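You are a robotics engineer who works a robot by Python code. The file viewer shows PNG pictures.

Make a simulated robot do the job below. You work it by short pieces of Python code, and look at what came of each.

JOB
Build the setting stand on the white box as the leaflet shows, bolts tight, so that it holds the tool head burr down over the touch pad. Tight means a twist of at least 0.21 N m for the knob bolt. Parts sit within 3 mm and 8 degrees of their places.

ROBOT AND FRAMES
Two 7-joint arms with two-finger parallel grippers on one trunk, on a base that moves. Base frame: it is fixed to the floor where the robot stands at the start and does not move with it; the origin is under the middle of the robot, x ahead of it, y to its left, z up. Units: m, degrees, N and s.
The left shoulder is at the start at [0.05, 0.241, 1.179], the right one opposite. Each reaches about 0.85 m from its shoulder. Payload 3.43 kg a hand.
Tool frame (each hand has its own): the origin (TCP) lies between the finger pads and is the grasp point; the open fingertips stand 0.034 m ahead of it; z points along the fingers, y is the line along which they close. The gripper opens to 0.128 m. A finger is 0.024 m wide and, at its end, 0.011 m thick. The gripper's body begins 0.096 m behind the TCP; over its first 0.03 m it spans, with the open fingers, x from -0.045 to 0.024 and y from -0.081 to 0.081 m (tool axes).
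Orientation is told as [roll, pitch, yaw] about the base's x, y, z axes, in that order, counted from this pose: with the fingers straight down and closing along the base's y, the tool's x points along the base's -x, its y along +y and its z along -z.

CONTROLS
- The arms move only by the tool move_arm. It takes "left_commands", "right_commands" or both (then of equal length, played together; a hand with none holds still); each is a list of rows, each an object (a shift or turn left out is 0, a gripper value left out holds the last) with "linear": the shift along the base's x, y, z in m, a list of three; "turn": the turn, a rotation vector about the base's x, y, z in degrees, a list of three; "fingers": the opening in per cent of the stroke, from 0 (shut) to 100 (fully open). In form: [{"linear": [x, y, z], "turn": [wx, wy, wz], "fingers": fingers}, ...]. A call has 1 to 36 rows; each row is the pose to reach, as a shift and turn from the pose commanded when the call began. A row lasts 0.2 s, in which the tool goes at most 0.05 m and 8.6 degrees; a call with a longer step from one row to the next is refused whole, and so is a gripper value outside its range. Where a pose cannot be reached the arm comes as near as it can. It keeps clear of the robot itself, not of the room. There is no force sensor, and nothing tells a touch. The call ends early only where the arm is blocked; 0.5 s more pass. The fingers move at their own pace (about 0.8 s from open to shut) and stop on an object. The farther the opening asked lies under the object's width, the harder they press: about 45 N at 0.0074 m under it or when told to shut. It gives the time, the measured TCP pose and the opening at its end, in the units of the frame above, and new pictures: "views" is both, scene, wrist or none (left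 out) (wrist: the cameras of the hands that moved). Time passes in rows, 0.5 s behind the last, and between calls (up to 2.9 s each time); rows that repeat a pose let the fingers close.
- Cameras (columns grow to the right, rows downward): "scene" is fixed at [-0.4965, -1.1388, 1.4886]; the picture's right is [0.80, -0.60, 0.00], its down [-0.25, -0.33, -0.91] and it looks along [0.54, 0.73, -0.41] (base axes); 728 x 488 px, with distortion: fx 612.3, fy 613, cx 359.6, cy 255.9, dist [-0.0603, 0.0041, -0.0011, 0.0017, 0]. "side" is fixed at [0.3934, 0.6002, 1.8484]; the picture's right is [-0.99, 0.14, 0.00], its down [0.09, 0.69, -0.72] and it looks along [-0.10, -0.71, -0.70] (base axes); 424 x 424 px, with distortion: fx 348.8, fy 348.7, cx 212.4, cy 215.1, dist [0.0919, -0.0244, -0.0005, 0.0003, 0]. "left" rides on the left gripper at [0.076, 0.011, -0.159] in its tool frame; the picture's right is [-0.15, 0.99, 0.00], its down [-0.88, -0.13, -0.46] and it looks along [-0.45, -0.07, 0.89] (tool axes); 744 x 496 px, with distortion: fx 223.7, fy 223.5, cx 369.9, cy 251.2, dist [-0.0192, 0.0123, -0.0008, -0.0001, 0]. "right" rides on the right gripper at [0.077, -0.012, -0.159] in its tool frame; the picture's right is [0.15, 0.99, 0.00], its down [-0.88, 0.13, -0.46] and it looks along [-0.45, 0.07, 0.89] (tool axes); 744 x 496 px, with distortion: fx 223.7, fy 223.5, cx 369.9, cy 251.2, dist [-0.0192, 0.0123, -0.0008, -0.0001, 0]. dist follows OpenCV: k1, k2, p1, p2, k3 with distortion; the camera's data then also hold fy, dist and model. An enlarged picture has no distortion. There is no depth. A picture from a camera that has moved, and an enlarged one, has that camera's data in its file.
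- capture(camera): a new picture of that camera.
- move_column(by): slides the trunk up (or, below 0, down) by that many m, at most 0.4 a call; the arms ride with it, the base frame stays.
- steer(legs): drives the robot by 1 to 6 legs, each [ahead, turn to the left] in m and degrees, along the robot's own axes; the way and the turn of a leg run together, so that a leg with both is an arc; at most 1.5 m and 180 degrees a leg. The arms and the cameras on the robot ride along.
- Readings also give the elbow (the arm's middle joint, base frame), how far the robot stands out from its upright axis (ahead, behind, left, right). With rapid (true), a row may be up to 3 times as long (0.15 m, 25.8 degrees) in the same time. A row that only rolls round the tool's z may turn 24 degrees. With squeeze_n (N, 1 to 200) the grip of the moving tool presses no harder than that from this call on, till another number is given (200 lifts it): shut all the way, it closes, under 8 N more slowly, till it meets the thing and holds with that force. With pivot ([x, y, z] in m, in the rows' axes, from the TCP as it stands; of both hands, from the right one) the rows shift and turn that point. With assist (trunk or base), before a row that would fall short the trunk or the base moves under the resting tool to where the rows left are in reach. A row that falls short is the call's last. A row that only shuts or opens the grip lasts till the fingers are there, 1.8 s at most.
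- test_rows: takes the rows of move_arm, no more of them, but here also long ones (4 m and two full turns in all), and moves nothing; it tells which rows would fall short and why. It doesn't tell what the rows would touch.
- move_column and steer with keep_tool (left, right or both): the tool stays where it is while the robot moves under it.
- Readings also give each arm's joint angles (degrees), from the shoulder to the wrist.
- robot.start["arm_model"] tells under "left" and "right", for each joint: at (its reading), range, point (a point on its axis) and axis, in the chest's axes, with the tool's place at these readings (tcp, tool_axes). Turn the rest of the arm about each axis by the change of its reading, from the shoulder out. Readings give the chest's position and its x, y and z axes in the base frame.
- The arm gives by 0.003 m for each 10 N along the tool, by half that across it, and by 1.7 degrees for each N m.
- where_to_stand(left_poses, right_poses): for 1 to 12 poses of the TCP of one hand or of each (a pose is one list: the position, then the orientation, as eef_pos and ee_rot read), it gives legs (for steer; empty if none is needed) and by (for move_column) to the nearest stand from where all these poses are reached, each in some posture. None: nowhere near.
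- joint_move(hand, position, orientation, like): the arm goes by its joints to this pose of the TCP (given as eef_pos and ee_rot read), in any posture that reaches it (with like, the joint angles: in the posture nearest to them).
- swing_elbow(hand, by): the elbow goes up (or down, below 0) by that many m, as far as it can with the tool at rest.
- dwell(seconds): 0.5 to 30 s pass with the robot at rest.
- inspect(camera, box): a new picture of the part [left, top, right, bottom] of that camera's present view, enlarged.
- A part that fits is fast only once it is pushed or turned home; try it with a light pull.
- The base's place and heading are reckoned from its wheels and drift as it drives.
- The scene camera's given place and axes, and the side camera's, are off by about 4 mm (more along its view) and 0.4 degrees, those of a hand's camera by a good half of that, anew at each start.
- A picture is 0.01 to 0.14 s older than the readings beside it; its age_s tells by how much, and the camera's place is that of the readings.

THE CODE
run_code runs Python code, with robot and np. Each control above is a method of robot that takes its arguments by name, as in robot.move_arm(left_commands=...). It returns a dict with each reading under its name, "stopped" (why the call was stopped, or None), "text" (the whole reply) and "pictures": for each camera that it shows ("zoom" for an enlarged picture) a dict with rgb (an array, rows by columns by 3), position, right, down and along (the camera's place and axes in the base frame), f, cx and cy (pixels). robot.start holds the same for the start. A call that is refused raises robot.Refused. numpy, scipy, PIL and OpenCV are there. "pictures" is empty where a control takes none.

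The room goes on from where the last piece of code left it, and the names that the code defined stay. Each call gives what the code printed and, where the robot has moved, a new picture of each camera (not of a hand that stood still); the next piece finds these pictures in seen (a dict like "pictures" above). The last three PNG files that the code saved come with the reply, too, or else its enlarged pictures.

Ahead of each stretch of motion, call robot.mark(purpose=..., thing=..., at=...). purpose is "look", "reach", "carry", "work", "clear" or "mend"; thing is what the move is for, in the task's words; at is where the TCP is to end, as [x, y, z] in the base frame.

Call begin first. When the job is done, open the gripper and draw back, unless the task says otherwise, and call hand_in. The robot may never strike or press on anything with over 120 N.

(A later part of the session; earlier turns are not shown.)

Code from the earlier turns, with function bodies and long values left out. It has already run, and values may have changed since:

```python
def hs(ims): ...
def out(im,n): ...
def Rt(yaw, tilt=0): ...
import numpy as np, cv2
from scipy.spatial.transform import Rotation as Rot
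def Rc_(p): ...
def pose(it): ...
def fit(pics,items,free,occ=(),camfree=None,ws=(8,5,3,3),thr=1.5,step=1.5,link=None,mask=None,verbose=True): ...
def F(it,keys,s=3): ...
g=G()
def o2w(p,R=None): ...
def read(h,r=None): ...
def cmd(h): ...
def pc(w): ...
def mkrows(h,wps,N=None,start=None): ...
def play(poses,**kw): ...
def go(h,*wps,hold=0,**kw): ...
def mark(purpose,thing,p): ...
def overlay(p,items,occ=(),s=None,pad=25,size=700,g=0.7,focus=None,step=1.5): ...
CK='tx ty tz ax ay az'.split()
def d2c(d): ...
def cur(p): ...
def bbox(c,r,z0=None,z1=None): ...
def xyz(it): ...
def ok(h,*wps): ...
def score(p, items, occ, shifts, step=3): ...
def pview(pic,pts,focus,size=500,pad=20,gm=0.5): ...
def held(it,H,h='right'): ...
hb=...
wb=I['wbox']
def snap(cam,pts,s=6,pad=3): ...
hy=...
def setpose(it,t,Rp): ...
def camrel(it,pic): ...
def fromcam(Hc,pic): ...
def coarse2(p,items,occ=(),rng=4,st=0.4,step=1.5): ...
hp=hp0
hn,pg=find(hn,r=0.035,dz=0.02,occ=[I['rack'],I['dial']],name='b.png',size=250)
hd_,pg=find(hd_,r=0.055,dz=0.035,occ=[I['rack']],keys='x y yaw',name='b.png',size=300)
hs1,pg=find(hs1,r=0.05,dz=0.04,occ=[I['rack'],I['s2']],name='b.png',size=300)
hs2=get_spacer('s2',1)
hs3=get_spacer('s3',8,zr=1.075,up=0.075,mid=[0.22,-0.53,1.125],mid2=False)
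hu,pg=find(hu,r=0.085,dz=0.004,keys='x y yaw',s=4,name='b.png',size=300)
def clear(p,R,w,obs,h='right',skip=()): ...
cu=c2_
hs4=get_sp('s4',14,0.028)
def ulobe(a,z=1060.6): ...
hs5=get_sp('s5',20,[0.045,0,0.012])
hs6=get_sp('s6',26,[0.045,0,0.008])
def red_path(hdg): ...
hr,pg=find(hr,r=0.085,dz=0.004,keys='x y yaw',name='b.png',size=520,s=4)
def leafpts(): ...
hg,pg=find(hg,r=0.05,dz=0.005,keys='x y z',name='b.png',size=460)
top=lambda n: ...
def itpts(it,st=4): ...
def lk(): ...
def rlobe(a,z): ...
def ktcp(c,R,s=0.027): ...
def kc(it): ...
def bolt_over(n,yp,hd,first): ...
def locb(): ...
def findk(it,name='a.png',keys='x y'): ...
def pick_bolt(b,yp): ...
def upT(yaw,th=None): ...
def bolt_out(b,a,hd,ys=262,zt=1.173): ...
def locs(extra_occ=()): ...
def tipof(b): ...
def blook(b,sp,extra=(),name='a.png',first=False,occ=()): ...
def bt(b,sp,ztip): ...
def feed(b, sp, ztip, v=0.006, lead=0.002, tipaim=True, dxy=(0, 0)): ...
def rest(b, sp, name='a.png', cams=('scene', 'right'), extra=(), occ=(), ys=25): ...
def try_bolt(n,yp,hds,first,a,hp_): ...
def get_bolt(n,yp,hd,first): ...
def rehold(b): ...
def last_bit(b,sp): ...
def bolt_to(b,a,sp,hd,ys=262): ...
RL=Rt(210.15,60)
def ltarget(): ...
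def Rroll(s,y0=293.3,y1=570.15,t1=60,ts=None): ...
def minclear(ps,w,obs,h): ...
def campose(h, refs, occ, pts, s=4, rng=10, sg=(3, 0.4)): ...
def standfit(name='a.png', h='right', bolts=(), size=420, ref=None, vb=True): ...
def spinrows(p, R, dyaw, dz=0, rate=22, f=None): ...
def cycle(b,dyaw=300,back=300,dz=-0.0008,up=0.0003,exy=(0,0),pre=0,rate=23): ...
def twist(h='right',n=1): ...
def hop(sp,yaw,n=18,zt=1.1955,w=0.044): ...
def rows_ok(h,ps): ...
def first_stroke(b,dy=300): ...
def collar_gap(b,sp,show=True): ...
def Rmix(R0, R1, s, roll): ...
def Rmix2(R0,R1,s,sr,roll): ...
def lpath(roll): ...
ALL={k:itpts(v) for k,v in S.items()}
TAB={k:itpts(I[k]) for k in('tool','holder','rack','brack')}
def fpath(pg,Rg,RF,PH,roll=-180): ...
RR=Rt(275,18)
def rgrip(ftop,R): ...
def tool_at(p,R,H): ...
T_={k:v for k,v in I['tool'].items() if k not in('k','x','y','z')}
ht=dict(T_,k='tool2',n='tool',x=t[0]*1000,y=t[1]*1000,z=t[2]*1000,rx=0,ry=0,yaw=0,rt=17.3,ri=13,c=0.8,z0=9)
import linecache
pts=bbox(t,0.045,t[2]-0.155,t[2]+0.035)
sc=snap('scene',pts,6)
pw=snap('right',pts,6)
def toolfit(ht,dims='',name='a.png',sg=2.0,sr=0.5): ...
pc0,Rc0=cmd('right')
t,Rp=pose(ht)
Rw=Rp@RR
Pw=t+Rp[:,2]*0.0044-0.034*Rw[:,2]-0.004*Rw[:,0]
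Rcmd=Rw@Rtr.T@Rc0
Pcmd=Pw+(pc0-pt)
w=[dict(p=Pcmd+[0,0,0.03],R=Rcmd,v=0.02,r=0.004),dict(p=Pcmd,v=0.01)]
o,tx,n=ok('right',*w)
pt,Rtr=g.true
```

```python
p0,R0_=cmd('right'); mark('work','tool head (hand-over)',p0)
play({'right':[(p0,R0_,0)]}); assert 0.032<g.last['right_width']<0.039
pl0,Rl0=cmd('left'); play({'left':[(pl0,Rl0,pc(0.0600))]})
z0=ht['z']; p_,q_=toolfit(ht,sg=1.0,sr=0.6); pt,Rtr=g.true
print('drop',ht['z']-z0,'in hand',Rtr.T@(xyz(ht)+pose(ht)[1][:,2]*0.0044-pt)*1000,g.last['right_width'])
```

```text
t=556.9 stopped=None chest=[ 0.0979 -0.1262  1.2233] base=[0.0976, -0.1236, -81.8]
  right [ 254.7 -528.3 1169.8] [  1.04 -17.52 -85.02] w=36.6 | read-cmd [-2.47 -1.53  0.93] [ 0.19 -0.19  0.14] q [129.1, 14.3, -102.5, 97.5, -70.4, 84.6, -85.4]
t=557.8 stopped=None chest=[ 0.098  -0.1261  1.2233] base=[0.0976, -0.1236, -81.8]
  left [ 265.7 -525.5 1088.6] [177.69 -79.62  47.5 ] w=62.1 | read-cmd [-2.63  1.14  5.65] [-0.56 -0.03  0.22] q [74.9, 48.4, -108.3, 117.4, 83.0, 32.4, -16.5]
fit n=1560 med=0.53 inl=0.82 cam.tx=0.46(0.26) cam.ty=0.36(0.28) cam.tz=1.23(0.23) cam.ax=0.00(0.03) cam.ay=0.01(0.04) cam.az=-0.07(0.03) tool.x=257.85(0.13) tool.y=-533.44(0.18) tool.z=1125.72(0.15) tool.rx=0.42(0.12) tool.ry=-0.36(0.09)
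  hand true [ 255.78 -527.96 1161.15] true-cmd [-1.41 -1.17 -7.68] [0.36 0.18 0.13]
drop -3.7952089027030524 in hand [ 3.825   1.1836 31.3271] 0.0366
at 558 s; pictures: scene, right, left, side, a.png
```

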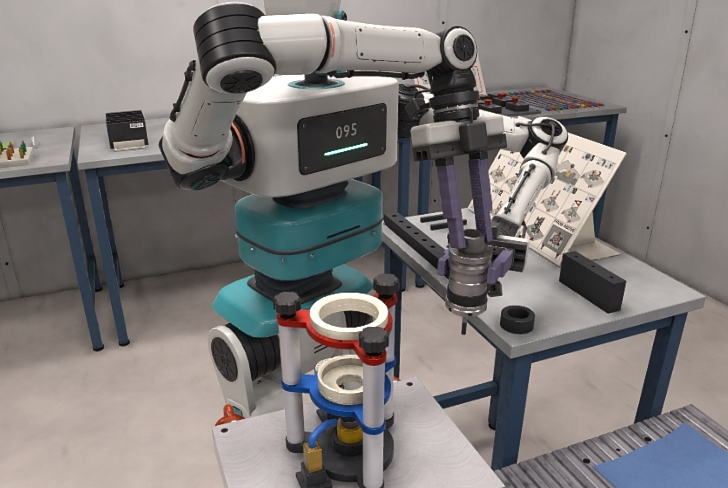

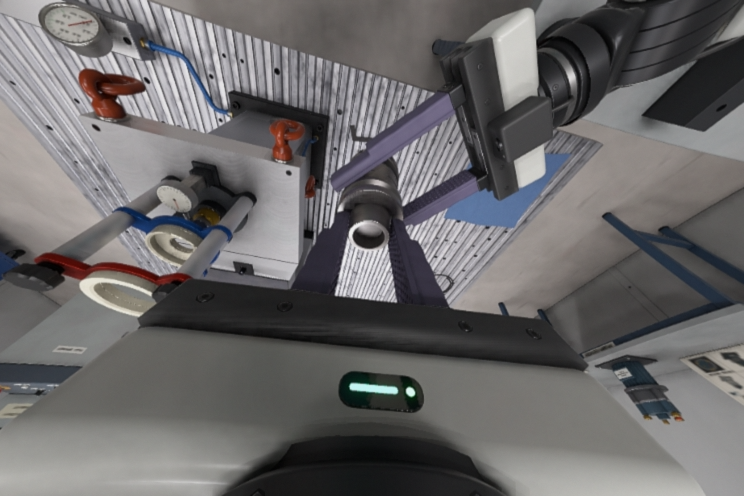

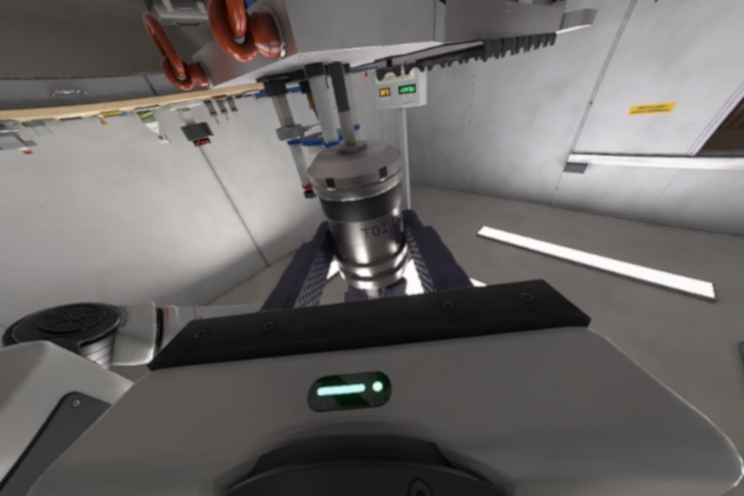

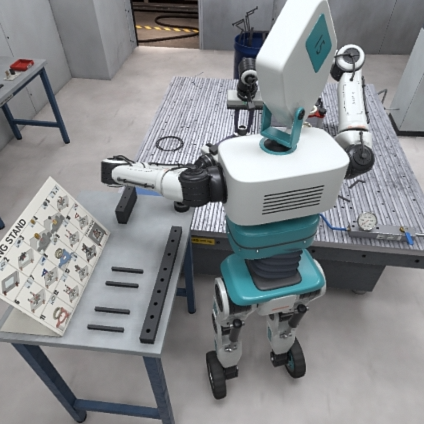

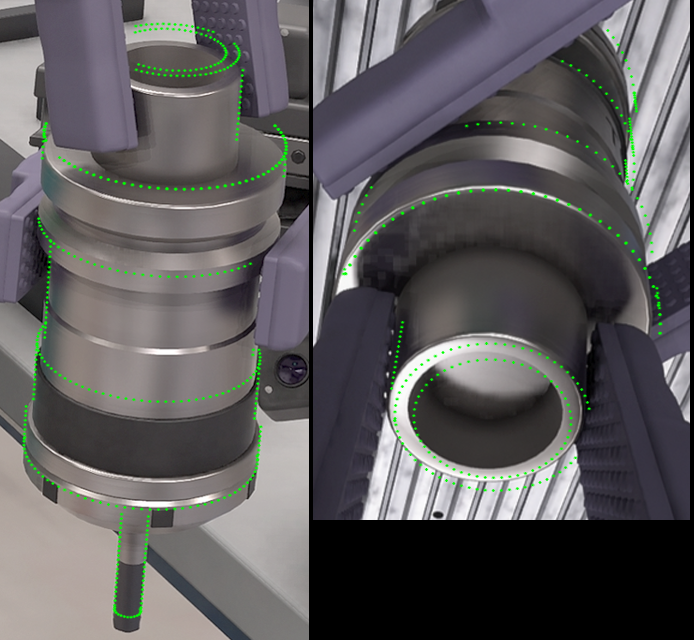

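```python
ht['z']=1121.7
p,q=toolfit(ht,sg=1,sr=.6)
print({k:round(ht[k],2) for k in 'x y z rx ry'.split()})
pt,Rh=g.true; t,Rp=pose(ht)
print('inhand',(Rh.T@(t+Rp[:,2]*0.0044-pt)*1000).round(2))
print(read('right'),cmd('right'),read('left'),cmd('left'))
print(g.last['text'])
```

```text
fit n=1821 med=0.45 inl=0.86 cam.tx=0.66(0.23) cam.ty=0.44(0.25) cam.tz=1.34(0.20) cam.ax=0.01(0.03) cam.ay=-0.02(0.03) cam.az=-0.06(0.03) tool.x=256.93(0.11) tool.y=-535.10(0.16) tool.z=1121.84(0.10) tool.rx=0.51(0.07) tool.ry=-0.34(0.06)
  hand true [ 255.91 -528.05 1161.11] true-cmd [-1.27 -1.26 -7.73] [0.36 0.2  0.1 ]
{'x': 256.93, 'y': -535.1, 'z': 1121.84, 'rx': 0.51, 'ry': -0.34}
inhand [ 3.54 -0.04 35.41]
(array([ 0.2551, -0.527 ,  1.1618]), array([[-0.0835,  0.9958,  0.0384],
       [ 0.951 ,  0.0911, -0.2954],
       [-0.2976,  0.0118, -0.9546]])) (array([ 0.2572, -0.5268,  1.1688]), array([[-0.0815,  0.9959,  0.0403],
       [ 0.9492,  0.0899, -0.3014],
       [-0.3038,  0.0137, -0.9526]])) (array([ 0.2657, -0.5255,  1.0886]), array([[-0.1218,  0.7098, -0.6938],
       [-0.1329, -0.7043, -0.6973],
       [-0.9836,  0.0073,  0.1801]])) (array([ 0.2684, -0.5266,  1.0829]), array([[-0.1228,  0.7071, -0.6964],
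       [-0.1228, -0.7071, -0.6964],
       [-0.9848,  0.    ,  0.1736]]))
time_s: 557.8
left_eef_pos: [0.1456, -0.5666, 1.089]
left_ee_rot: [177.9, -79.6, 34.3]
left_width: 0.0621
left_joint angles: [74.9, 48.4, -108.3, 117.4, 83.0, 32.4, -16.5]
left_elbow: [0.5928, -0.3174, 1.1588]
right_eef_pos: [0.1339, -0.5669, 1.1631]
right_ee_rot: [0.7, -17.3, -97.8]
right_width: 0.0366
right_joint angles: [128.5, 14.1, -103.1, 97.8, -70.7, 84.2, -85.2]
right_elbow: [-0.1548, -0.4557, 1.4099]
left joints allow a turn about the tool's z of: [290.0, -190.0]
trunk travel left (down, up): [-0.395, 0.006]
robot x, y, heading: [0.0976, -0.1236, -81.8]
stands out: [0.498, 0.28, 0.526, 0.355]
chest position: [0.098, -0.1261, 1.2233]
chest axes: [[0.1404, -0.9901, -0.001], [0.9901, 0.1404, -0.0001], [0.0002, -0.001, 1.0]]
at 558 s; pictures: a.png
```

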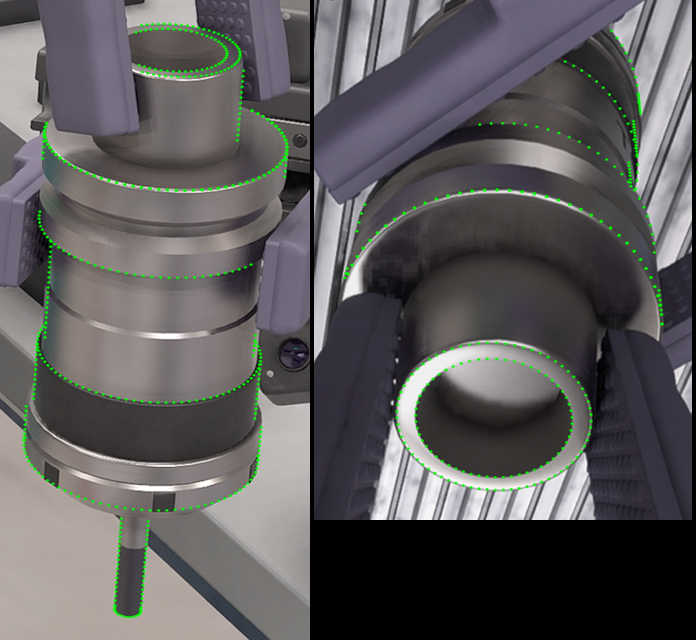

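```python
t=xyz(ht)
pl=snap('left',bbox(t,0.05,t[2]-0.09,t[2]+0.0),4); sd=snap('side',bbox(t,0.06,t[2]-0.15,t[2]+0.05),6); sc=snap('scene',bbox(t,0.055,t[2]-0.07,t[2]+0.03),6)
out(hs([overlay(pl,[],size=700,g=0.8),overlay(sc,[],size=700,g=0.7),overlay(sd,[],size=500,g=0.7)]),'a.png')
pL,RL=read('left'); print('tool in left',(RL.T@(t-[0,0,0.0248]-pL)*1000).round(1))
```

```text
Traceback (most recent call last):
  File "code195", line 3, in <module>
    out(hs([overlay(pl,[],size=700,g=0.8),overlay(sc,[],size=700,g=0.7),overlay(sd,[],size=500,g=0.7)]),'a.png')
            ~~~~~~~^^^^^^^^^^^^^^^^^^^^^^
ValueError: need at least one array to concatenate
at 558 s; pictures: 2241_zoom.png, 2242_zoom.png, 2243_zoom.png
```

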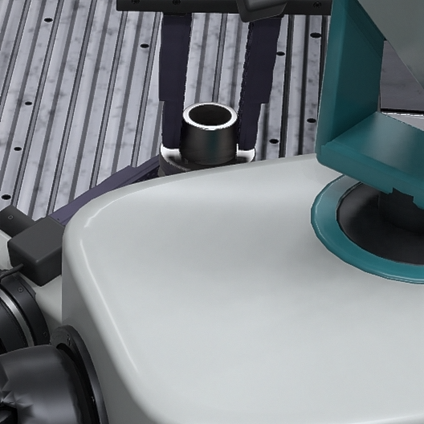

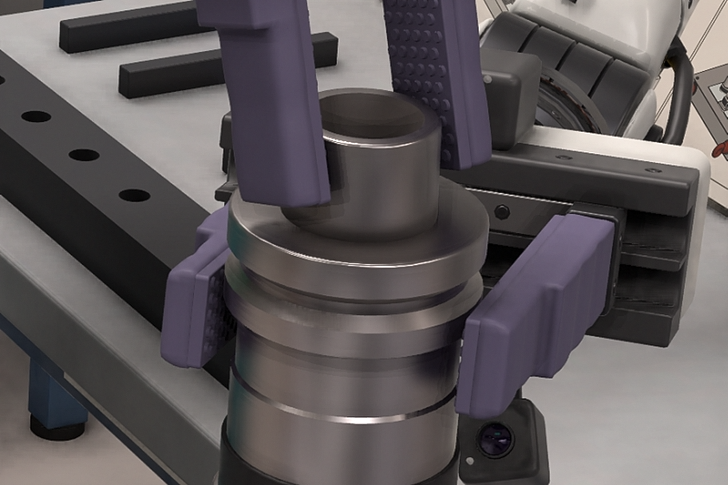

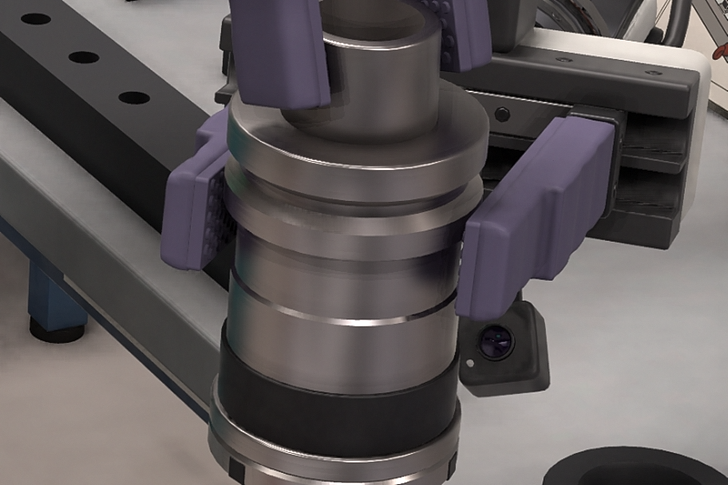

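```python
t=xyz(ht)
pl=snap('left',bbox(t,0.05,t[2]-0.09,t[2]+0.0),4)
out(overlay(pl,[ht],size=900,g=0.8),'a.png')
pL,RL=read('left'); print('tool in left',(RL.T@(t-[0,0,0.0248]-pL)*1000).round(1))
print(g.cmd, g.f)
```

```text
tool in left [-6.7 -2.  12.7]
{'left': (array([ 0.1479, -0.5683,  1.0833]), array([[-0.1479,  0.5301, -0.835 ],
       [-0.0917, -0.8479, -0.5221],
       [-0.9847, -0.0007,  0.174 ]])), 'right': (array([ 0.137 , -0.566 ,  1.1693]), array([[ 0.1338,  0.9906, -0.0291],
       [ 0.9434, -0.1363, -0.3024],
       [-0.3035,  0.013 , -0.9527]]))} {'left': 46.875, 'right': 0}
at 558 s; pictures: a.png
```

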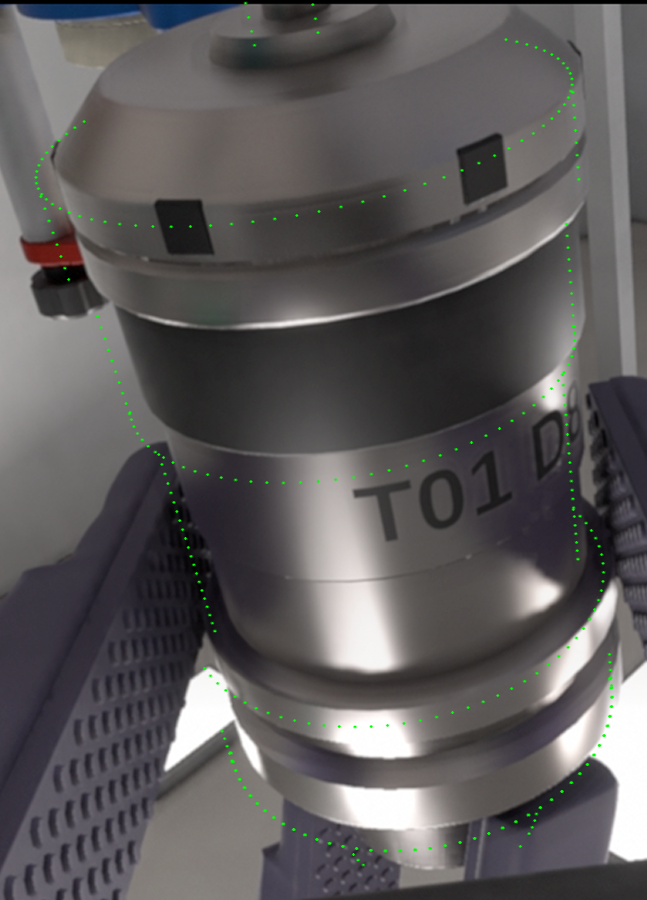

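```python
r0=(read('right')[0].copy(),read('left')[0].copy())
r=robot.dwell(seconds=2.0); g.last=r
print((read('right')[0]-r0[0])*1000,(read('left')[0]-r0[1])*1000, r['left_width'],r['right_width'])
p,q=toolfit(ht,sg=1,sr=.6)
pt,Rh=g.true; t,Rp=pose(ht)
print('inhand',(Rh.T@(t+Rp[:,2]*0.0044-pt)*1000).round(2))
```

```text
[-0.7975 -1.6373  1.3594] [-0.5906  1.8122  1.6179] 0.0616 0.0366
fit n=1815 med=0.44 inl=0.87 cam.tx=1.65(0.24) cam.ty=-0.15(0.25) cam.tz=1.85(0.19) cam.ax=-0.04(0.03) cam.ay=-0.06(0.03) cam.az=0.05(0.03) tool.x=257.43(0.11) tool.y=-535.26(0.16) tool.z=1123.10(0.10) tool.rx=0.37(0.08) tool.ry=-0.44(0.06)
  hand true [ 256.34 -528.19 1162.29] true-cmd [-0.85 -1.4  -6.55] [0.29 0.12 0.19]
inhand [ 3.55 -0.02 35.34]
at 560 s; pictures: scene, side, a.png
```

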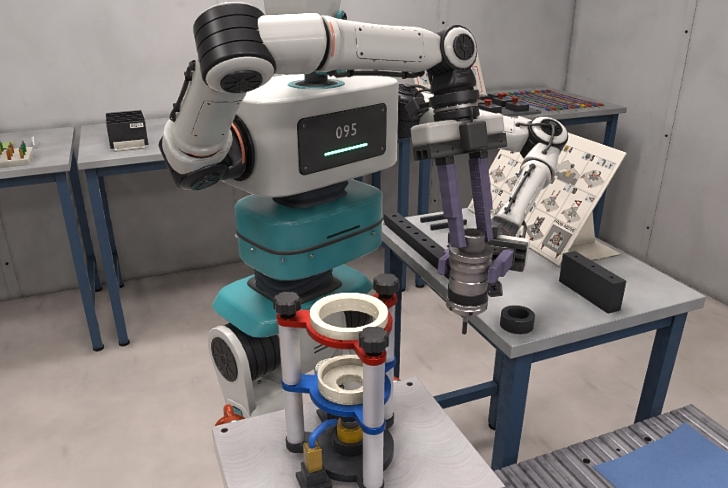

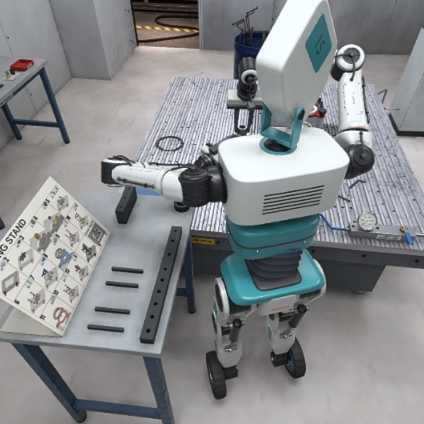

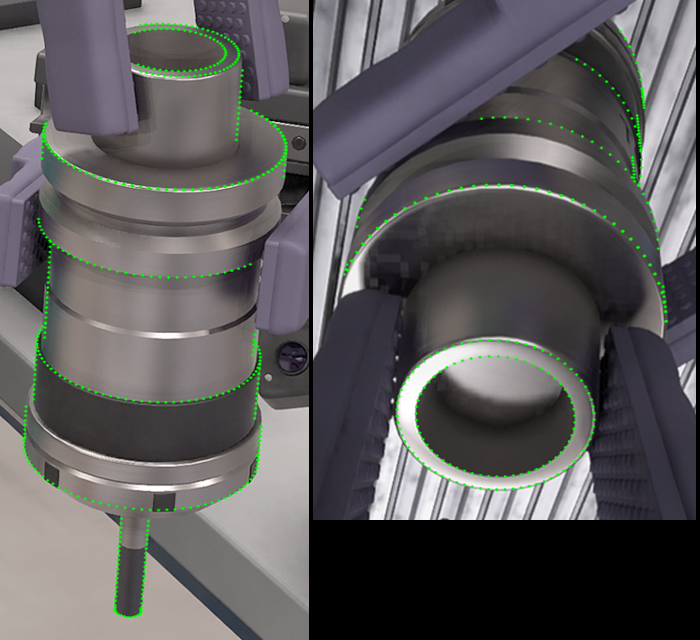

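```python
pL,RL=cmd('left'); pE=pL-0.08*RL[:,2]
print(pE,ok('left',dict(p=pE,R=RL,v=0.015)))
print(ALL.keys() if isinstance(ALL,dict) else type(ALL), TAB.keys() if isinstance(TAB,dict) else type(TAB))
```

```text
[ 0.3241 -0.4709  1.069 ] (True, 'every row is in reach', 6)
dict_keys(['base', 'yel', 'pad', 'noz', 'dial', 's1', 's2', 's3', 'blue', 'cup', 's4', 's5', 's6', 'red', 'ring', 'k3', 'k2', 'k1', 'box']) dict_keys(['tool', 'holder', 'rack', 'brack', 'leaf', 'table'])
at 560 s; pictures: scene, side
```

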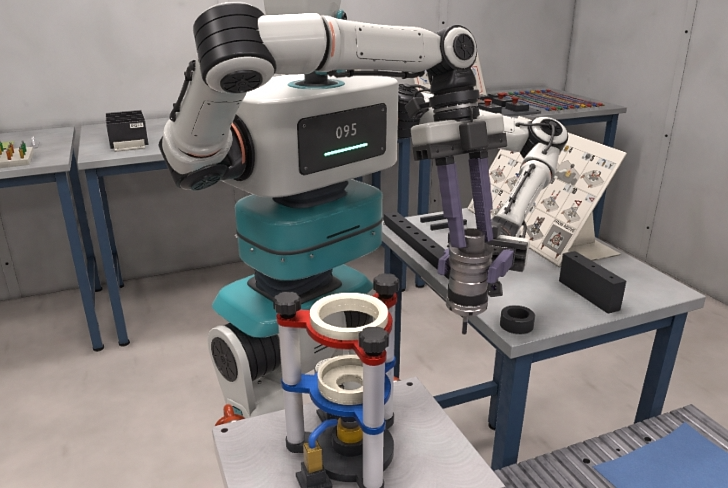

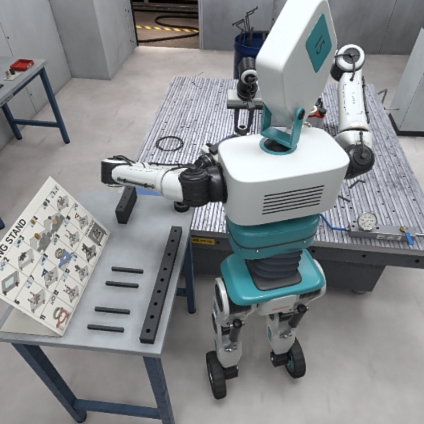

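```python
pL,RL=cmd('left'); pE=pL-0.08*RL[:,2]+[0,0,0.012]
obs={k:v for k,v in TAB.items() if k!='tool'}
print(clear(pE,RL,85,obs,'left'))
L=TAB['leaf']; print(L.min(0),L.max(0))
for d in (0.2,0.25,0.3,0.35):
    w=pE-d*RL[:,2]; print(d,w.round(3),np.linalg.norm(L-w,axis=1).min().round(3))
print(o2w(np.array(g.last['left_elbow']),np.eye(3))[0] if 'left_elbow' in g.last else g.last.keys())
print(ok('left',dict(p=pE,R=RL,v=0.02)))
```

```text
{'holder': (62.0, 'cam'), 'rack': (108.1, 'wrist'), 'brack': (152.4, 'wrist'), 'leaf': (253.2, 'wrist'), 'table': (90.4, 'cam')}
[ 0.7303 -0.1908  0.8534] [0.8803 0.2281 1.1137]
0.2 [ 0.463 -0.332  1.046] 0.357
0.25 [ 0.498 -0.297  1.038] 0.312
0.3 [ 0.533 -0.262  1.029] 0.268
0.35 [ 0.568 -0.227  1.02 ] 0.227
[ 0.6454 -0.1821  1.1586]
(True, 'every row is in reach', 5)
at 560 s; pictures: scene, side
```

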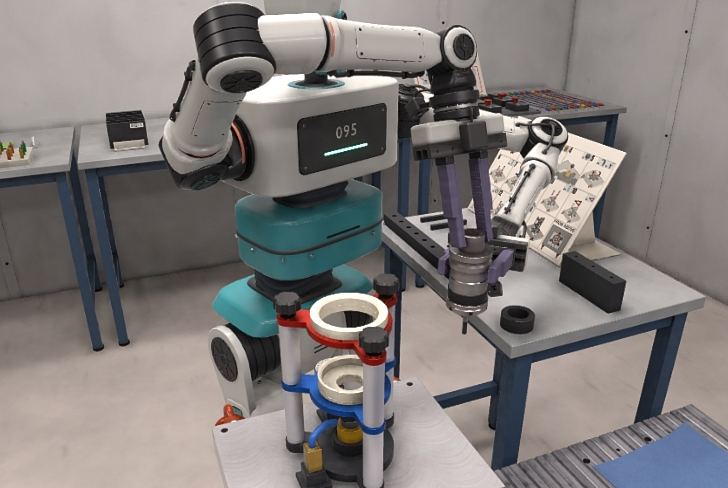

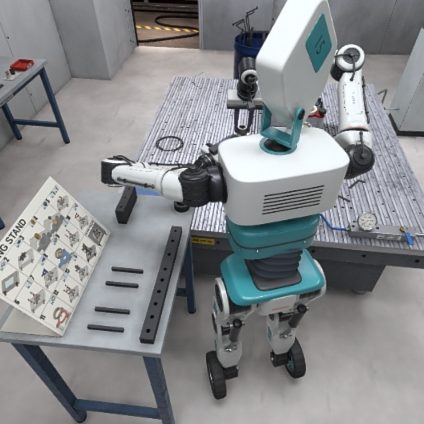

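```python
pL,RL=cmd('left'); pE=pL-0.08*RL[:,2]+[0,0,0.012]
mark('clear','tool head',pE)
ps=[(pL,RL,pc(88))]+mkrows('left',[dict(p=pE,R=RL,v=0.022,f=pc(88))])
play({'left':ps})
p,q=toolfit(ht,sg=1,sr=.6)
pt,Rh=g.true; t,Rp=pose(ht)
print('inhand',(Rh.T@(t+Rp[:,2]*0.0044-pt)*1000).round(2), g.last['right_width'])
```

```text
t=562.4 stopped=None chest=[ 0.0979 -0.1262  1.2233] base=[0.0976, -0.1236, -81.8]
  left [ 322.6 -472.5 1083.1] [-179.21  -79.72   44.29] w=127.5 | read-cmd [-1.5  -1.53  2.07] [-0.1   0.3   0.07] q [77.2, 62.8, -114.6, 123.1, 66.3, 36.0, -2.6]
fit n=1929 med=0.44 inl=0.88 cam.tx=0.83(0.22) cam.ty=0.40(0.24) cam.tz=0.08(0.19) cam.ax=0.03(0.03) cam.ay=-0.11(0.03) cam.az=0.07(0.03) tool.x=257.48(0.10) tool.y=-534.95(0.15) tool.z=1124.47(0.09) tool.rx=0.38(0.07) tool.ry=-0.60(0.05)
  hand true [ 256.33 -527.97 1163.59] true-cmd [-0.86 -1.18 -5.24] [ 0.35 -0.    0.05]
inhand [ 3.59 -0.03 35.26] 0.0366
at 562 s; pictures: scene, left, side, a.png
```

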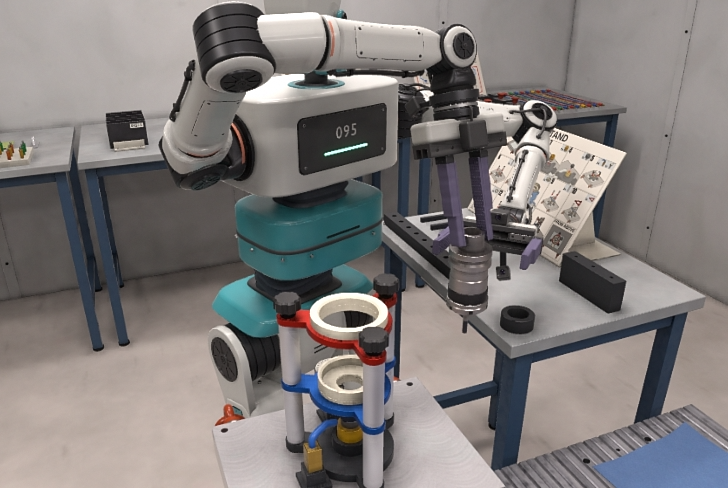

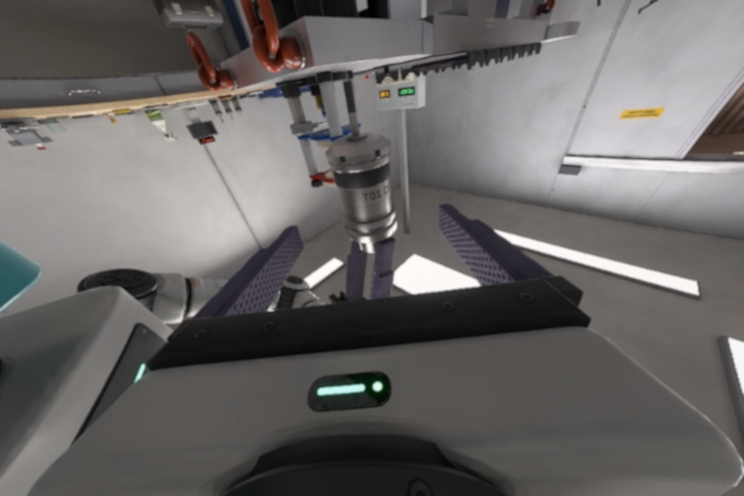

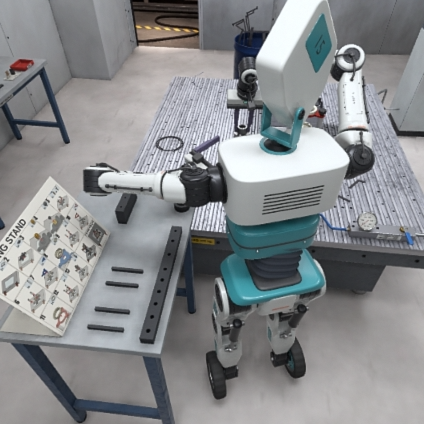

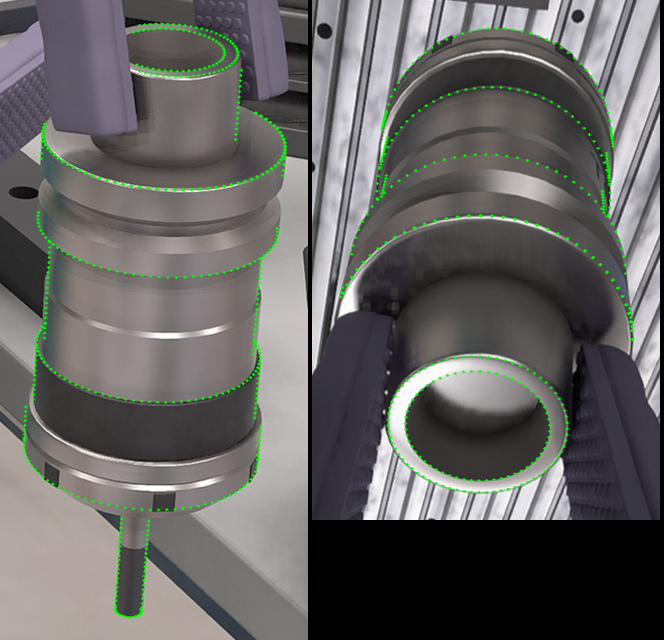

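```python
pt,Rh=g.true; t,Rp=pose(ht); g.it=ht
g.H=(Rh.T@(t-pt),Rh.T@Rp); g.Hc=camrel(ht,q); g.piv=Rp.T@(pt+Rh[:,2]*0.028-t)
pC,RC=cmd('right'); g.dR=Rh@RC.T; print('H',g.H[0]*1000)
print([(b['n'],round(b['x'],1),round(b['y'],1),round(b['z'],1)) for b in g.inb], {k:round(hg[k],2) for k in ('x','y','z')},{k:round(cu[k],2) for k in ('x','y','z')})
RS_=upT(262,18); print(Rot.from_matrix(RS_@Rt(262,18).T).as_rotvec(degrees=True))
def tcp_for(ft,R): return np.array(ft)-R@g.H[0]
c=np.array([hg['x'],hg['y'],0])/1000
RM=upT(268,18)
wps=[dict(p=tcp_for([0.235,-0.548,1.24],upT(273,18)),R=upT(273,18),v=0.028,r=0.06),
     dict(p=tcp_for(c+[0.125,0.085,1.328],RM),R=RM,v=0.028,r=0.05),
     dict(p=tcp_for(c+[0,0,1.328],RS_),R=RS_,v=0.024,r=0.022),
     dict(p=tcp_for(c+[0,0,1.263],RS_),R=RS_,v=0.014)]
print(ok('right',*wps))
ps=mkrows('right',wps)
for P_,R_,f_ in ps:
    ft=P_+R_@g.H[0]; tip=ft+(R_@g.H[1])[:,2]*-0.1444
    print((tip*1000).round(0), 'r',round(np.linalg.norm((tip-c)[:2])*1000), 'knob',round(min(np.hypot(tip[0]*1000-b['x'],tip[1]*1000-b['y']) for b in g.inb)))
```

```text
H [ 4.9246 -0.0471 39.4481]
[('k3', -50.0, -658.6, 1147.2), ('k2', 9.0, -760.6, 1147.2), ('k1', 67.5, -658.8, 1147.2)] {'x': 8.76, 'y': -692.54, 'z': 1146.8} {'x': 8.91, 'y': -693.47, 'z': 1060.6}
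[ 0.3056 -0.2283 -0.    ]
(True, 'every row is in reach', 21)
[ 257. -535.  997.] r 294 knob 226
[ 252. -539. 1022.] r 288 knob 220
[ 245. -542. 1048.] r 280 knob 213
[ 237. -547. 1073.] r 270 knob 203
[ 224. -554. 1096.] r 256 knob 189
[ 209. -563. 1116.] r 239 knob 171
[ 192. -574. 1133.] r 218 knob 151
[ 173. -584. 1149.] r 197 knob 129
[ 154. -596. 1164.] r 175 knob 107
[ 134. -608. 1175.] r 152 knob 84
[ 115. -621. 1181.] r 128 knob 60
[  95. -634. 1184.] r 104 knob 37
[  76. -647. 1184.] r 81 knob 15
[  57. -660. 1184.] r 58 knob 11
[  38. -673. 1184.] r 35 knob 33
[  19. -685. 1182.] r 13 knob 55
[  10. -692. 1170.] r 1 knob 67
[   9. -693. 1156.] r 0 knob 68
[   9. -693. 1143.] r 0 knob 68
[   9. -693. 1129.] r 0 knob 68
[   9. -693. 1119.] r 0 knob 68
at 562 s; pictures: scene, side
```

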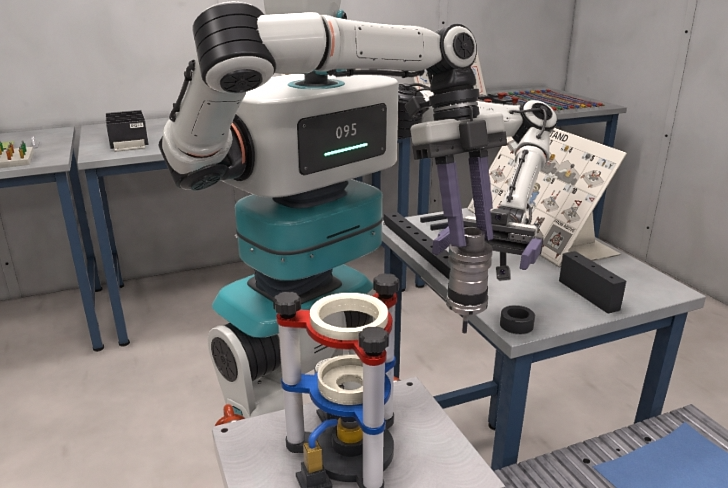

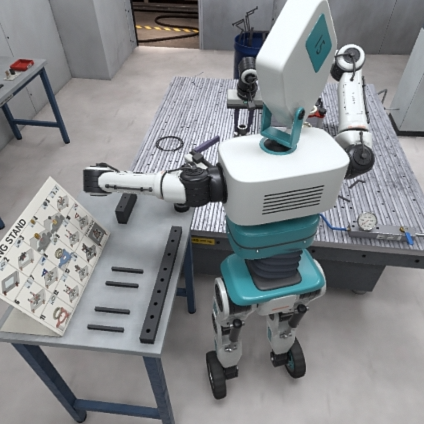

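```python
def cR(R): return g.dR.T@R
wps=[dict(p=tcp_for([0.225,-0.545,1.235],upT(273,18)),R=cR(upT(273,18)),v=0.028,r=0.07),
     dict(p=tcp_for(c+[0.065,0.115,1.328],RM),R=cR(RM),v=0.028,r=0.05),
     dict(p=tcp_for(c+[0,0,1.328],RS_),R=cR(RS_),v=0.024,r=0.022),
     dict(p=tcp_for(c+[0,0,1.264],RS_),R=cR(RS_),v=0.014)]
o=ok('right',*wps); print(o); assert o[0]
ps=mkrows('right',wps)
for P_,R_,f_ in ps[7:]:
    ft=P_+R_@g.H[0]; tip=ft+(R_@g.H[1])[:,2]*-0.1444
    print((tip*1000).round(0), 'r',round(np.linalg.norm((tip-c)[:2])*1000), 'knob',round(min(np.hypot(tip[0]*1000-b['x'],tip[1]*1000-b['y']) for b in g.inb)))
    assert np.linalg.norm((tip-c)[:2])>0.115 or np.linalg.norm((tip-c)[:2])<0.015 or tip[2]>1.174
mark('carry','tool head',tcp_for(c+[0,0,1.1655],RS_))
go('right',*wps)
d=held(ht,g.H); ht.update({k:d[k] for k in ('x','y','z','rx','ry')}); print({k:round(ht[k],2) for k in 'x y z rx ry'.split()})
p,q=toolfit(ht,sg=2,sr=.6)
pt,Rh=g.true; t,Rp=pose(ht); print('inhand',(Rh.T@(t-pt)*1000).round(2), g.last['right_width'])
```

```text
(True, 'every row is in reach', 21)
[ 146. -563. 1139.] r 189 knob 124
[ 123. -568. 1153.] r 169 knob 107
[ 101. -574. 1166.] r 150 knob 91
[  80. -585. 1176.] r 129 knob 74
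[  63. -602. 1182.] r 106 knob 57
[  50. -621. 1184.] r 82 knob 42
[  38. -641. 1184.] r 59 knob 34
[  27. -661. 1184.] r 36 knob 41
[  16. -681. 1183.] r 13 knob 56
[   9. -692. 1171.] r 1 knob 67
[   9. -694. 1157.] r 1 knob 67
[   9. -694. 1144.] r 1 knob 67
[   9. -694. 1130.] r 1 knob 67
[   9. -694. 1120.] r 1 knob 67
t=567.8 stopped=None chest=[ 0.0974 -0.1265  1.2238] base=[0.0976, -0.1236, -81.8]
  right [   9.  -685.  1305.2] [  0.04 -17.81 -98.02] w=36.6 | read-cmd [-0.72  0.31  2.14] [0.23 0.16 0.04] q [142.5, 40.8, -112.9, 79.3, -71.1, 102.4, -118.7]
{'x': np.float64(7.92), 'y': np.float64(-692.31), 'z': np.float64(1266.16), 'rx': np.float64(-0.12), 'ry': np.float64(0.16)}
fit n=1971 med=0.38 inl=0.90 cam.tx=1.86(0.13) cam.ty=-1.63(0.14) cam.tz=0.09(0.16) cam.ax=0.01(0.02) cam.ay=-0.07(0.03) cam.az=0.02(0.02) tool.x=8.91(0.05) tool.y=-692.25(0.08) tool.z=1262.65(0.04) tool.rx=-0.00(0.06) tool.ry=0.07(0.04)
  hand true [   9.98 -684.72 1301.99] true-cmd [ 0.29  0.59 -1.1 ] [ 0.23  0.12 -0.05]
inhand [ 4.79 -0.05 39.77] 0.0366
at 568 s; pictures: scene, right, side, a.png
```

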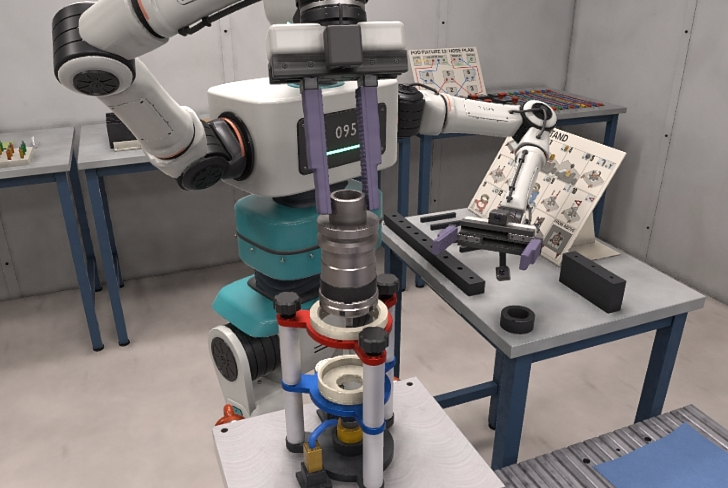

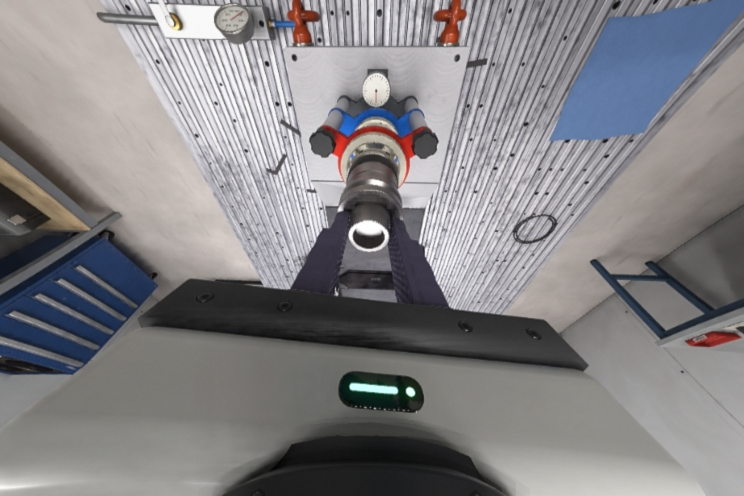

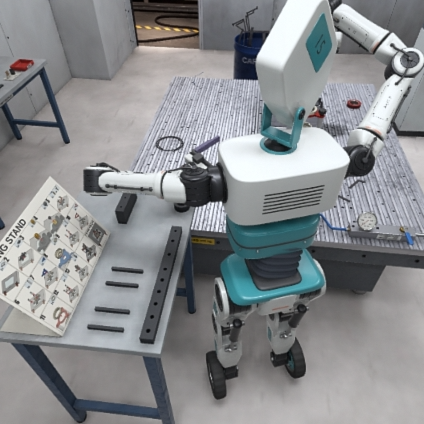

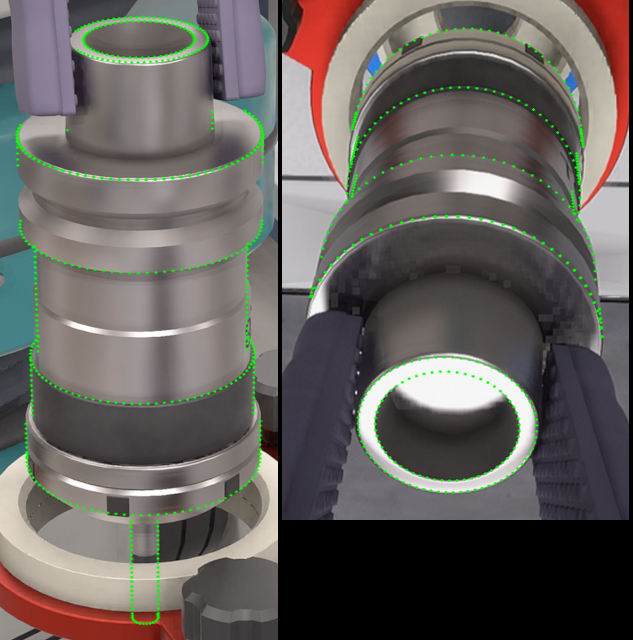

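```python
def tfit2(name='a.png',free=True,sg=1.2,sr=.4,zf=None):
    t=xyz(ht); c_=xyz(hb)
    sc=snap('scene',np.vstack([bbox(t,0.05,t[2]-0.15,t[2]+0.03),bbox(c_,0.055,1.05,1.17)]),6)
    p=snap('right',np.vstack([bbox(c_,0.09,1.13,1.19),bbox(c_,0.1,0.96,0.97),bbox(t,0.04,t[2]-0.15,t[2]+0.035)]),5)
    c0=cur(p); h0=c0['occ'][0]; hrel=(Rc_(c0).T@(xyz(h0)-c0['position']),Rc_(c0).T@h0['R0'])
    q=dict(p); q.pop('tcp'); hi=dict(h0); q['occ']=[hi]; sc['occ']=[hi]; A=dict(k='cal',n='cam',**{k:0 for k in CK}); B=dict(k='cal',n='sc',**{k:0 for k in CK})
    def link():
        q['adj']=d2c(A); t_,Rp=fromcam(hrel,q); hi.update(x=t_[0]*1000,y=t_[1]*1000,z=t_[2]*1000,R0=Rp)
    link(); refs=[hr,hg,hu,hb,wb,hs1,hs4,hs5,hs6,cu]+g.inb; oc=[hp,hn,hd_,hy,hs2,hs3]
    sh=coarse2(q,[hr,hg]+g.inb,oc+[ht],5,0.5,3); A.update(zip(CK[:3],Rc_(cur(q)).T@(-sh))); link()
    fit([q],refs,F(A,'tx ty tz',2)+F(A,'ax ay az',.25),occ=oc+[ht],link=link,ws=(8,5,3),step=3,verbose=False)
    t_,Rp=fromcam(g.Hc,q); setpose(ht,t_,Rp); ht['yaw']=0
    G,C=dict(hg),dict(cu); refs=[G if r is hg else C if r is cu else r for r in refs]
    fit([sc,q],refs+[ht],F(A,'tx ty tz',2)+F(A,'ax ay az',.25)+F(ht,'x y z',sg)+F(ht,'rx ry',sr)+(F(G,'x y',.6)+F(C,'x y',.6) if free else []),occ=oc,link=link,ws=(7,5,3,2),step=2)
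    pt,Rt_=xyz(hi),hi['R0']; g.true=(pt,Rt_); g.view=(sc,q); g.G,g.C=G,C; t,Rp=pose(ht); g.Hc=camrel(ht,q)
    print('  true-cmd',((pt-cmd('right')[0])*1000).round(2),'inhand',(Rt_.T@(t-pt)*1000).round(2))
    for n_,it_,z_ in (('ring',G,1.152),('cup',C,1.072)):
        a=t+Rp[:,2]*(z_-t[2])/Rp[2,2]; print('  axis -',n_,(a[:2]*1000-[it_['x'],it_['y']]).round(2))
    fo=bbox(np.array([t[0],t[1],0]),0.045,*(zf or (1.06,t[2]+0.03)))
    out(hs([overlay(sc,[ht,G,C,hr,hu],occ=oc+g.inb+[hs4,hs5,hs6],size=900,g=0.8,focus=fo),overlay(q,[ht,G,C,hr],occ=oc+g.inb,size=700,g=0.9,focus=fo)]),name)
g.Hc=camrel(ht,q)
tfit2()
```

```text
fit n=3246 med=0.44 inl=0.86 cam.tx=1.83(0.12) cam.ty=-2.14(0.14) cam.tz=0.02(0.13) cam.ax=-0.06(0.02) cam.ay=-0.07(0.03) cam.az=0.01(0.03) tool.x=8.94(0.05) tool.y=-692.03(0.07) tool.z=1262.56(0.04) tool.rx=-0.00(0.06) tool.ry=0.07(0.04) ring.x=8.70(0.04) ring.y=-692.46(0.05) cup.x=8.90(0.05) cup.y=-693.51(0.06)
  true-cmd [ 0.25  0.85 -1.26] inhand [ 4.79  0.01 39.7 ]
  axis - ring [0.1  0.43]
  axis - cup [-0.2   1.48]
at 568 s; pictures: a.png
```

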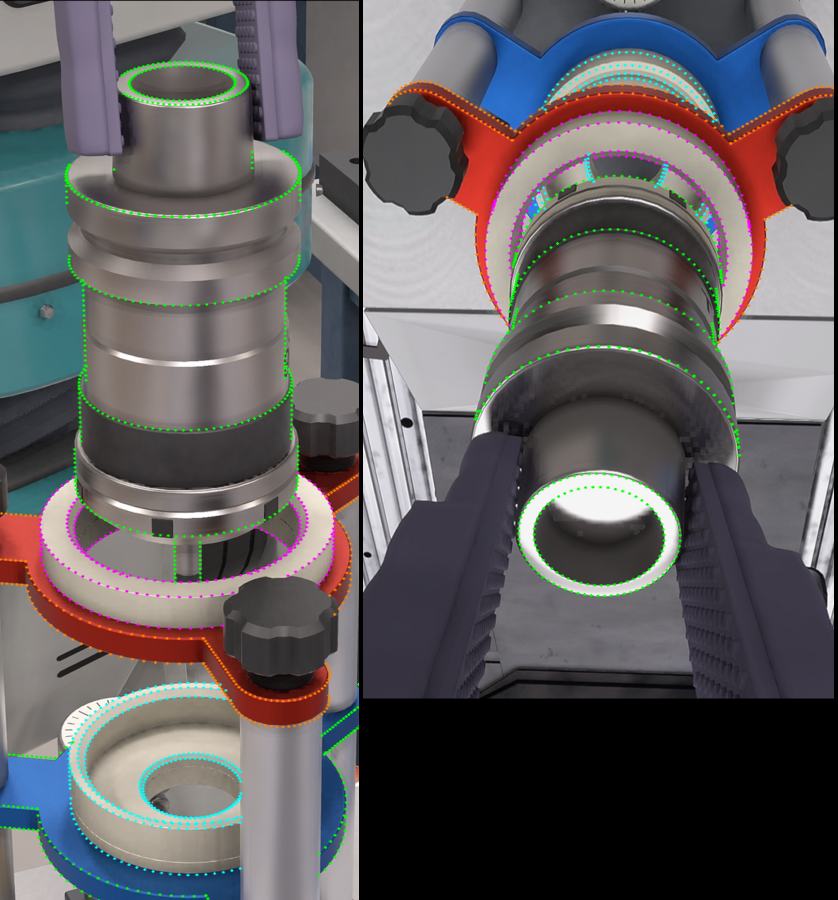

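```python
def tmove(tn,rx=None,ry=None,v=0.004,first=None):
    t,Rp=pose(ht); pC,RC=cmd('right')
    def tgt(tn):
        d=dict(ht); d.update(rx=ht['rx'] if rx is None else rx,ry=ht['ry'] if ry is None else ry); Rn=pose(d)[1]; M=Rn@Rp.T
        return np.array(tn)+M@(pC-t),M@RC,Rn
    wps=[]
    if first is not None: a,b,_=tgt(first); wps.append(dict(p=a,R=b,v=0.003,r=0.001))
    a,b,Rn=tgt(tn); wps.append(dict(p=a,R=b,v=v)); o=ok('right',*wps); assert o[0],o
    go('right',*wps); setpose(ht,np.array(tn),Rn); ht['yaw']=0
def axis_t(zf,pz,pxy,rx,ry):
    d=dict(ht); d.update(rx=rx,ry=ry); z=pose(d)[1][:,2]
    return np.array([pxy[0]/1000,pxy[1]/1000,pz])+z*(zf-pz)/z[2]
G=(8.72,-692.48)
a=axis_t(1.2595,1.152,G,0,0); b=axis_t(1.238,1.152,G,0,0); print(a,b)
mark('carry','tool head',tcp_for(c+[0,0,1.1655],RS_))
tmove(b,0,0,v=0.004,first=a)
tfit2()
```

```text
[ 0.0087 -0.6925  1.2595] [ 0.0087 -0.6925  1.238 ]
t=569.6 stopped=None chest=[ 0.0974 -0.1265  1.2238] base=[0.0976, -0.1236, -81.8]
  right [   8.  -686.5 1279.3] [  0.04 -17.81 -98.12] w=36.6 | read-cmd [-1.44 -0.7   0.81] [ 0.22  0.23 -0.06] q [141.0, 43.0, -113.2, 83.6, -72.4, 100.0, -116.6]
fit n=3161 med=0.43 inl=0.86 cam.tx=2.38(0.11) cam.ty=-2.02(0.13) cam.tz=-0.97(0.13) cam.ax=-0.07(0.02) cam.ay=-0.19(0.02) cam.az=0.08(0.03) tool.x=8.80(0.05) tool.y=-693.42(0.07) tool.z=1238.20(0.04) tool.rx=0.08(0.08) tool.ry=0.02(0.04) ring.x=8.83(0.04) ring.y=-693.09(0.05) cup.x=8.91(0.05) cup.y=-693.51(0.06)
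  true-cmd [ 0.43 -0.   -0.95] inhand [ 4.76  0.01 39.83]
  axis - ring [-0.06 -0.21]
  axis - cup [-0.17  0.31]
at 570 s; pictures: scene, right, side, a.png
```

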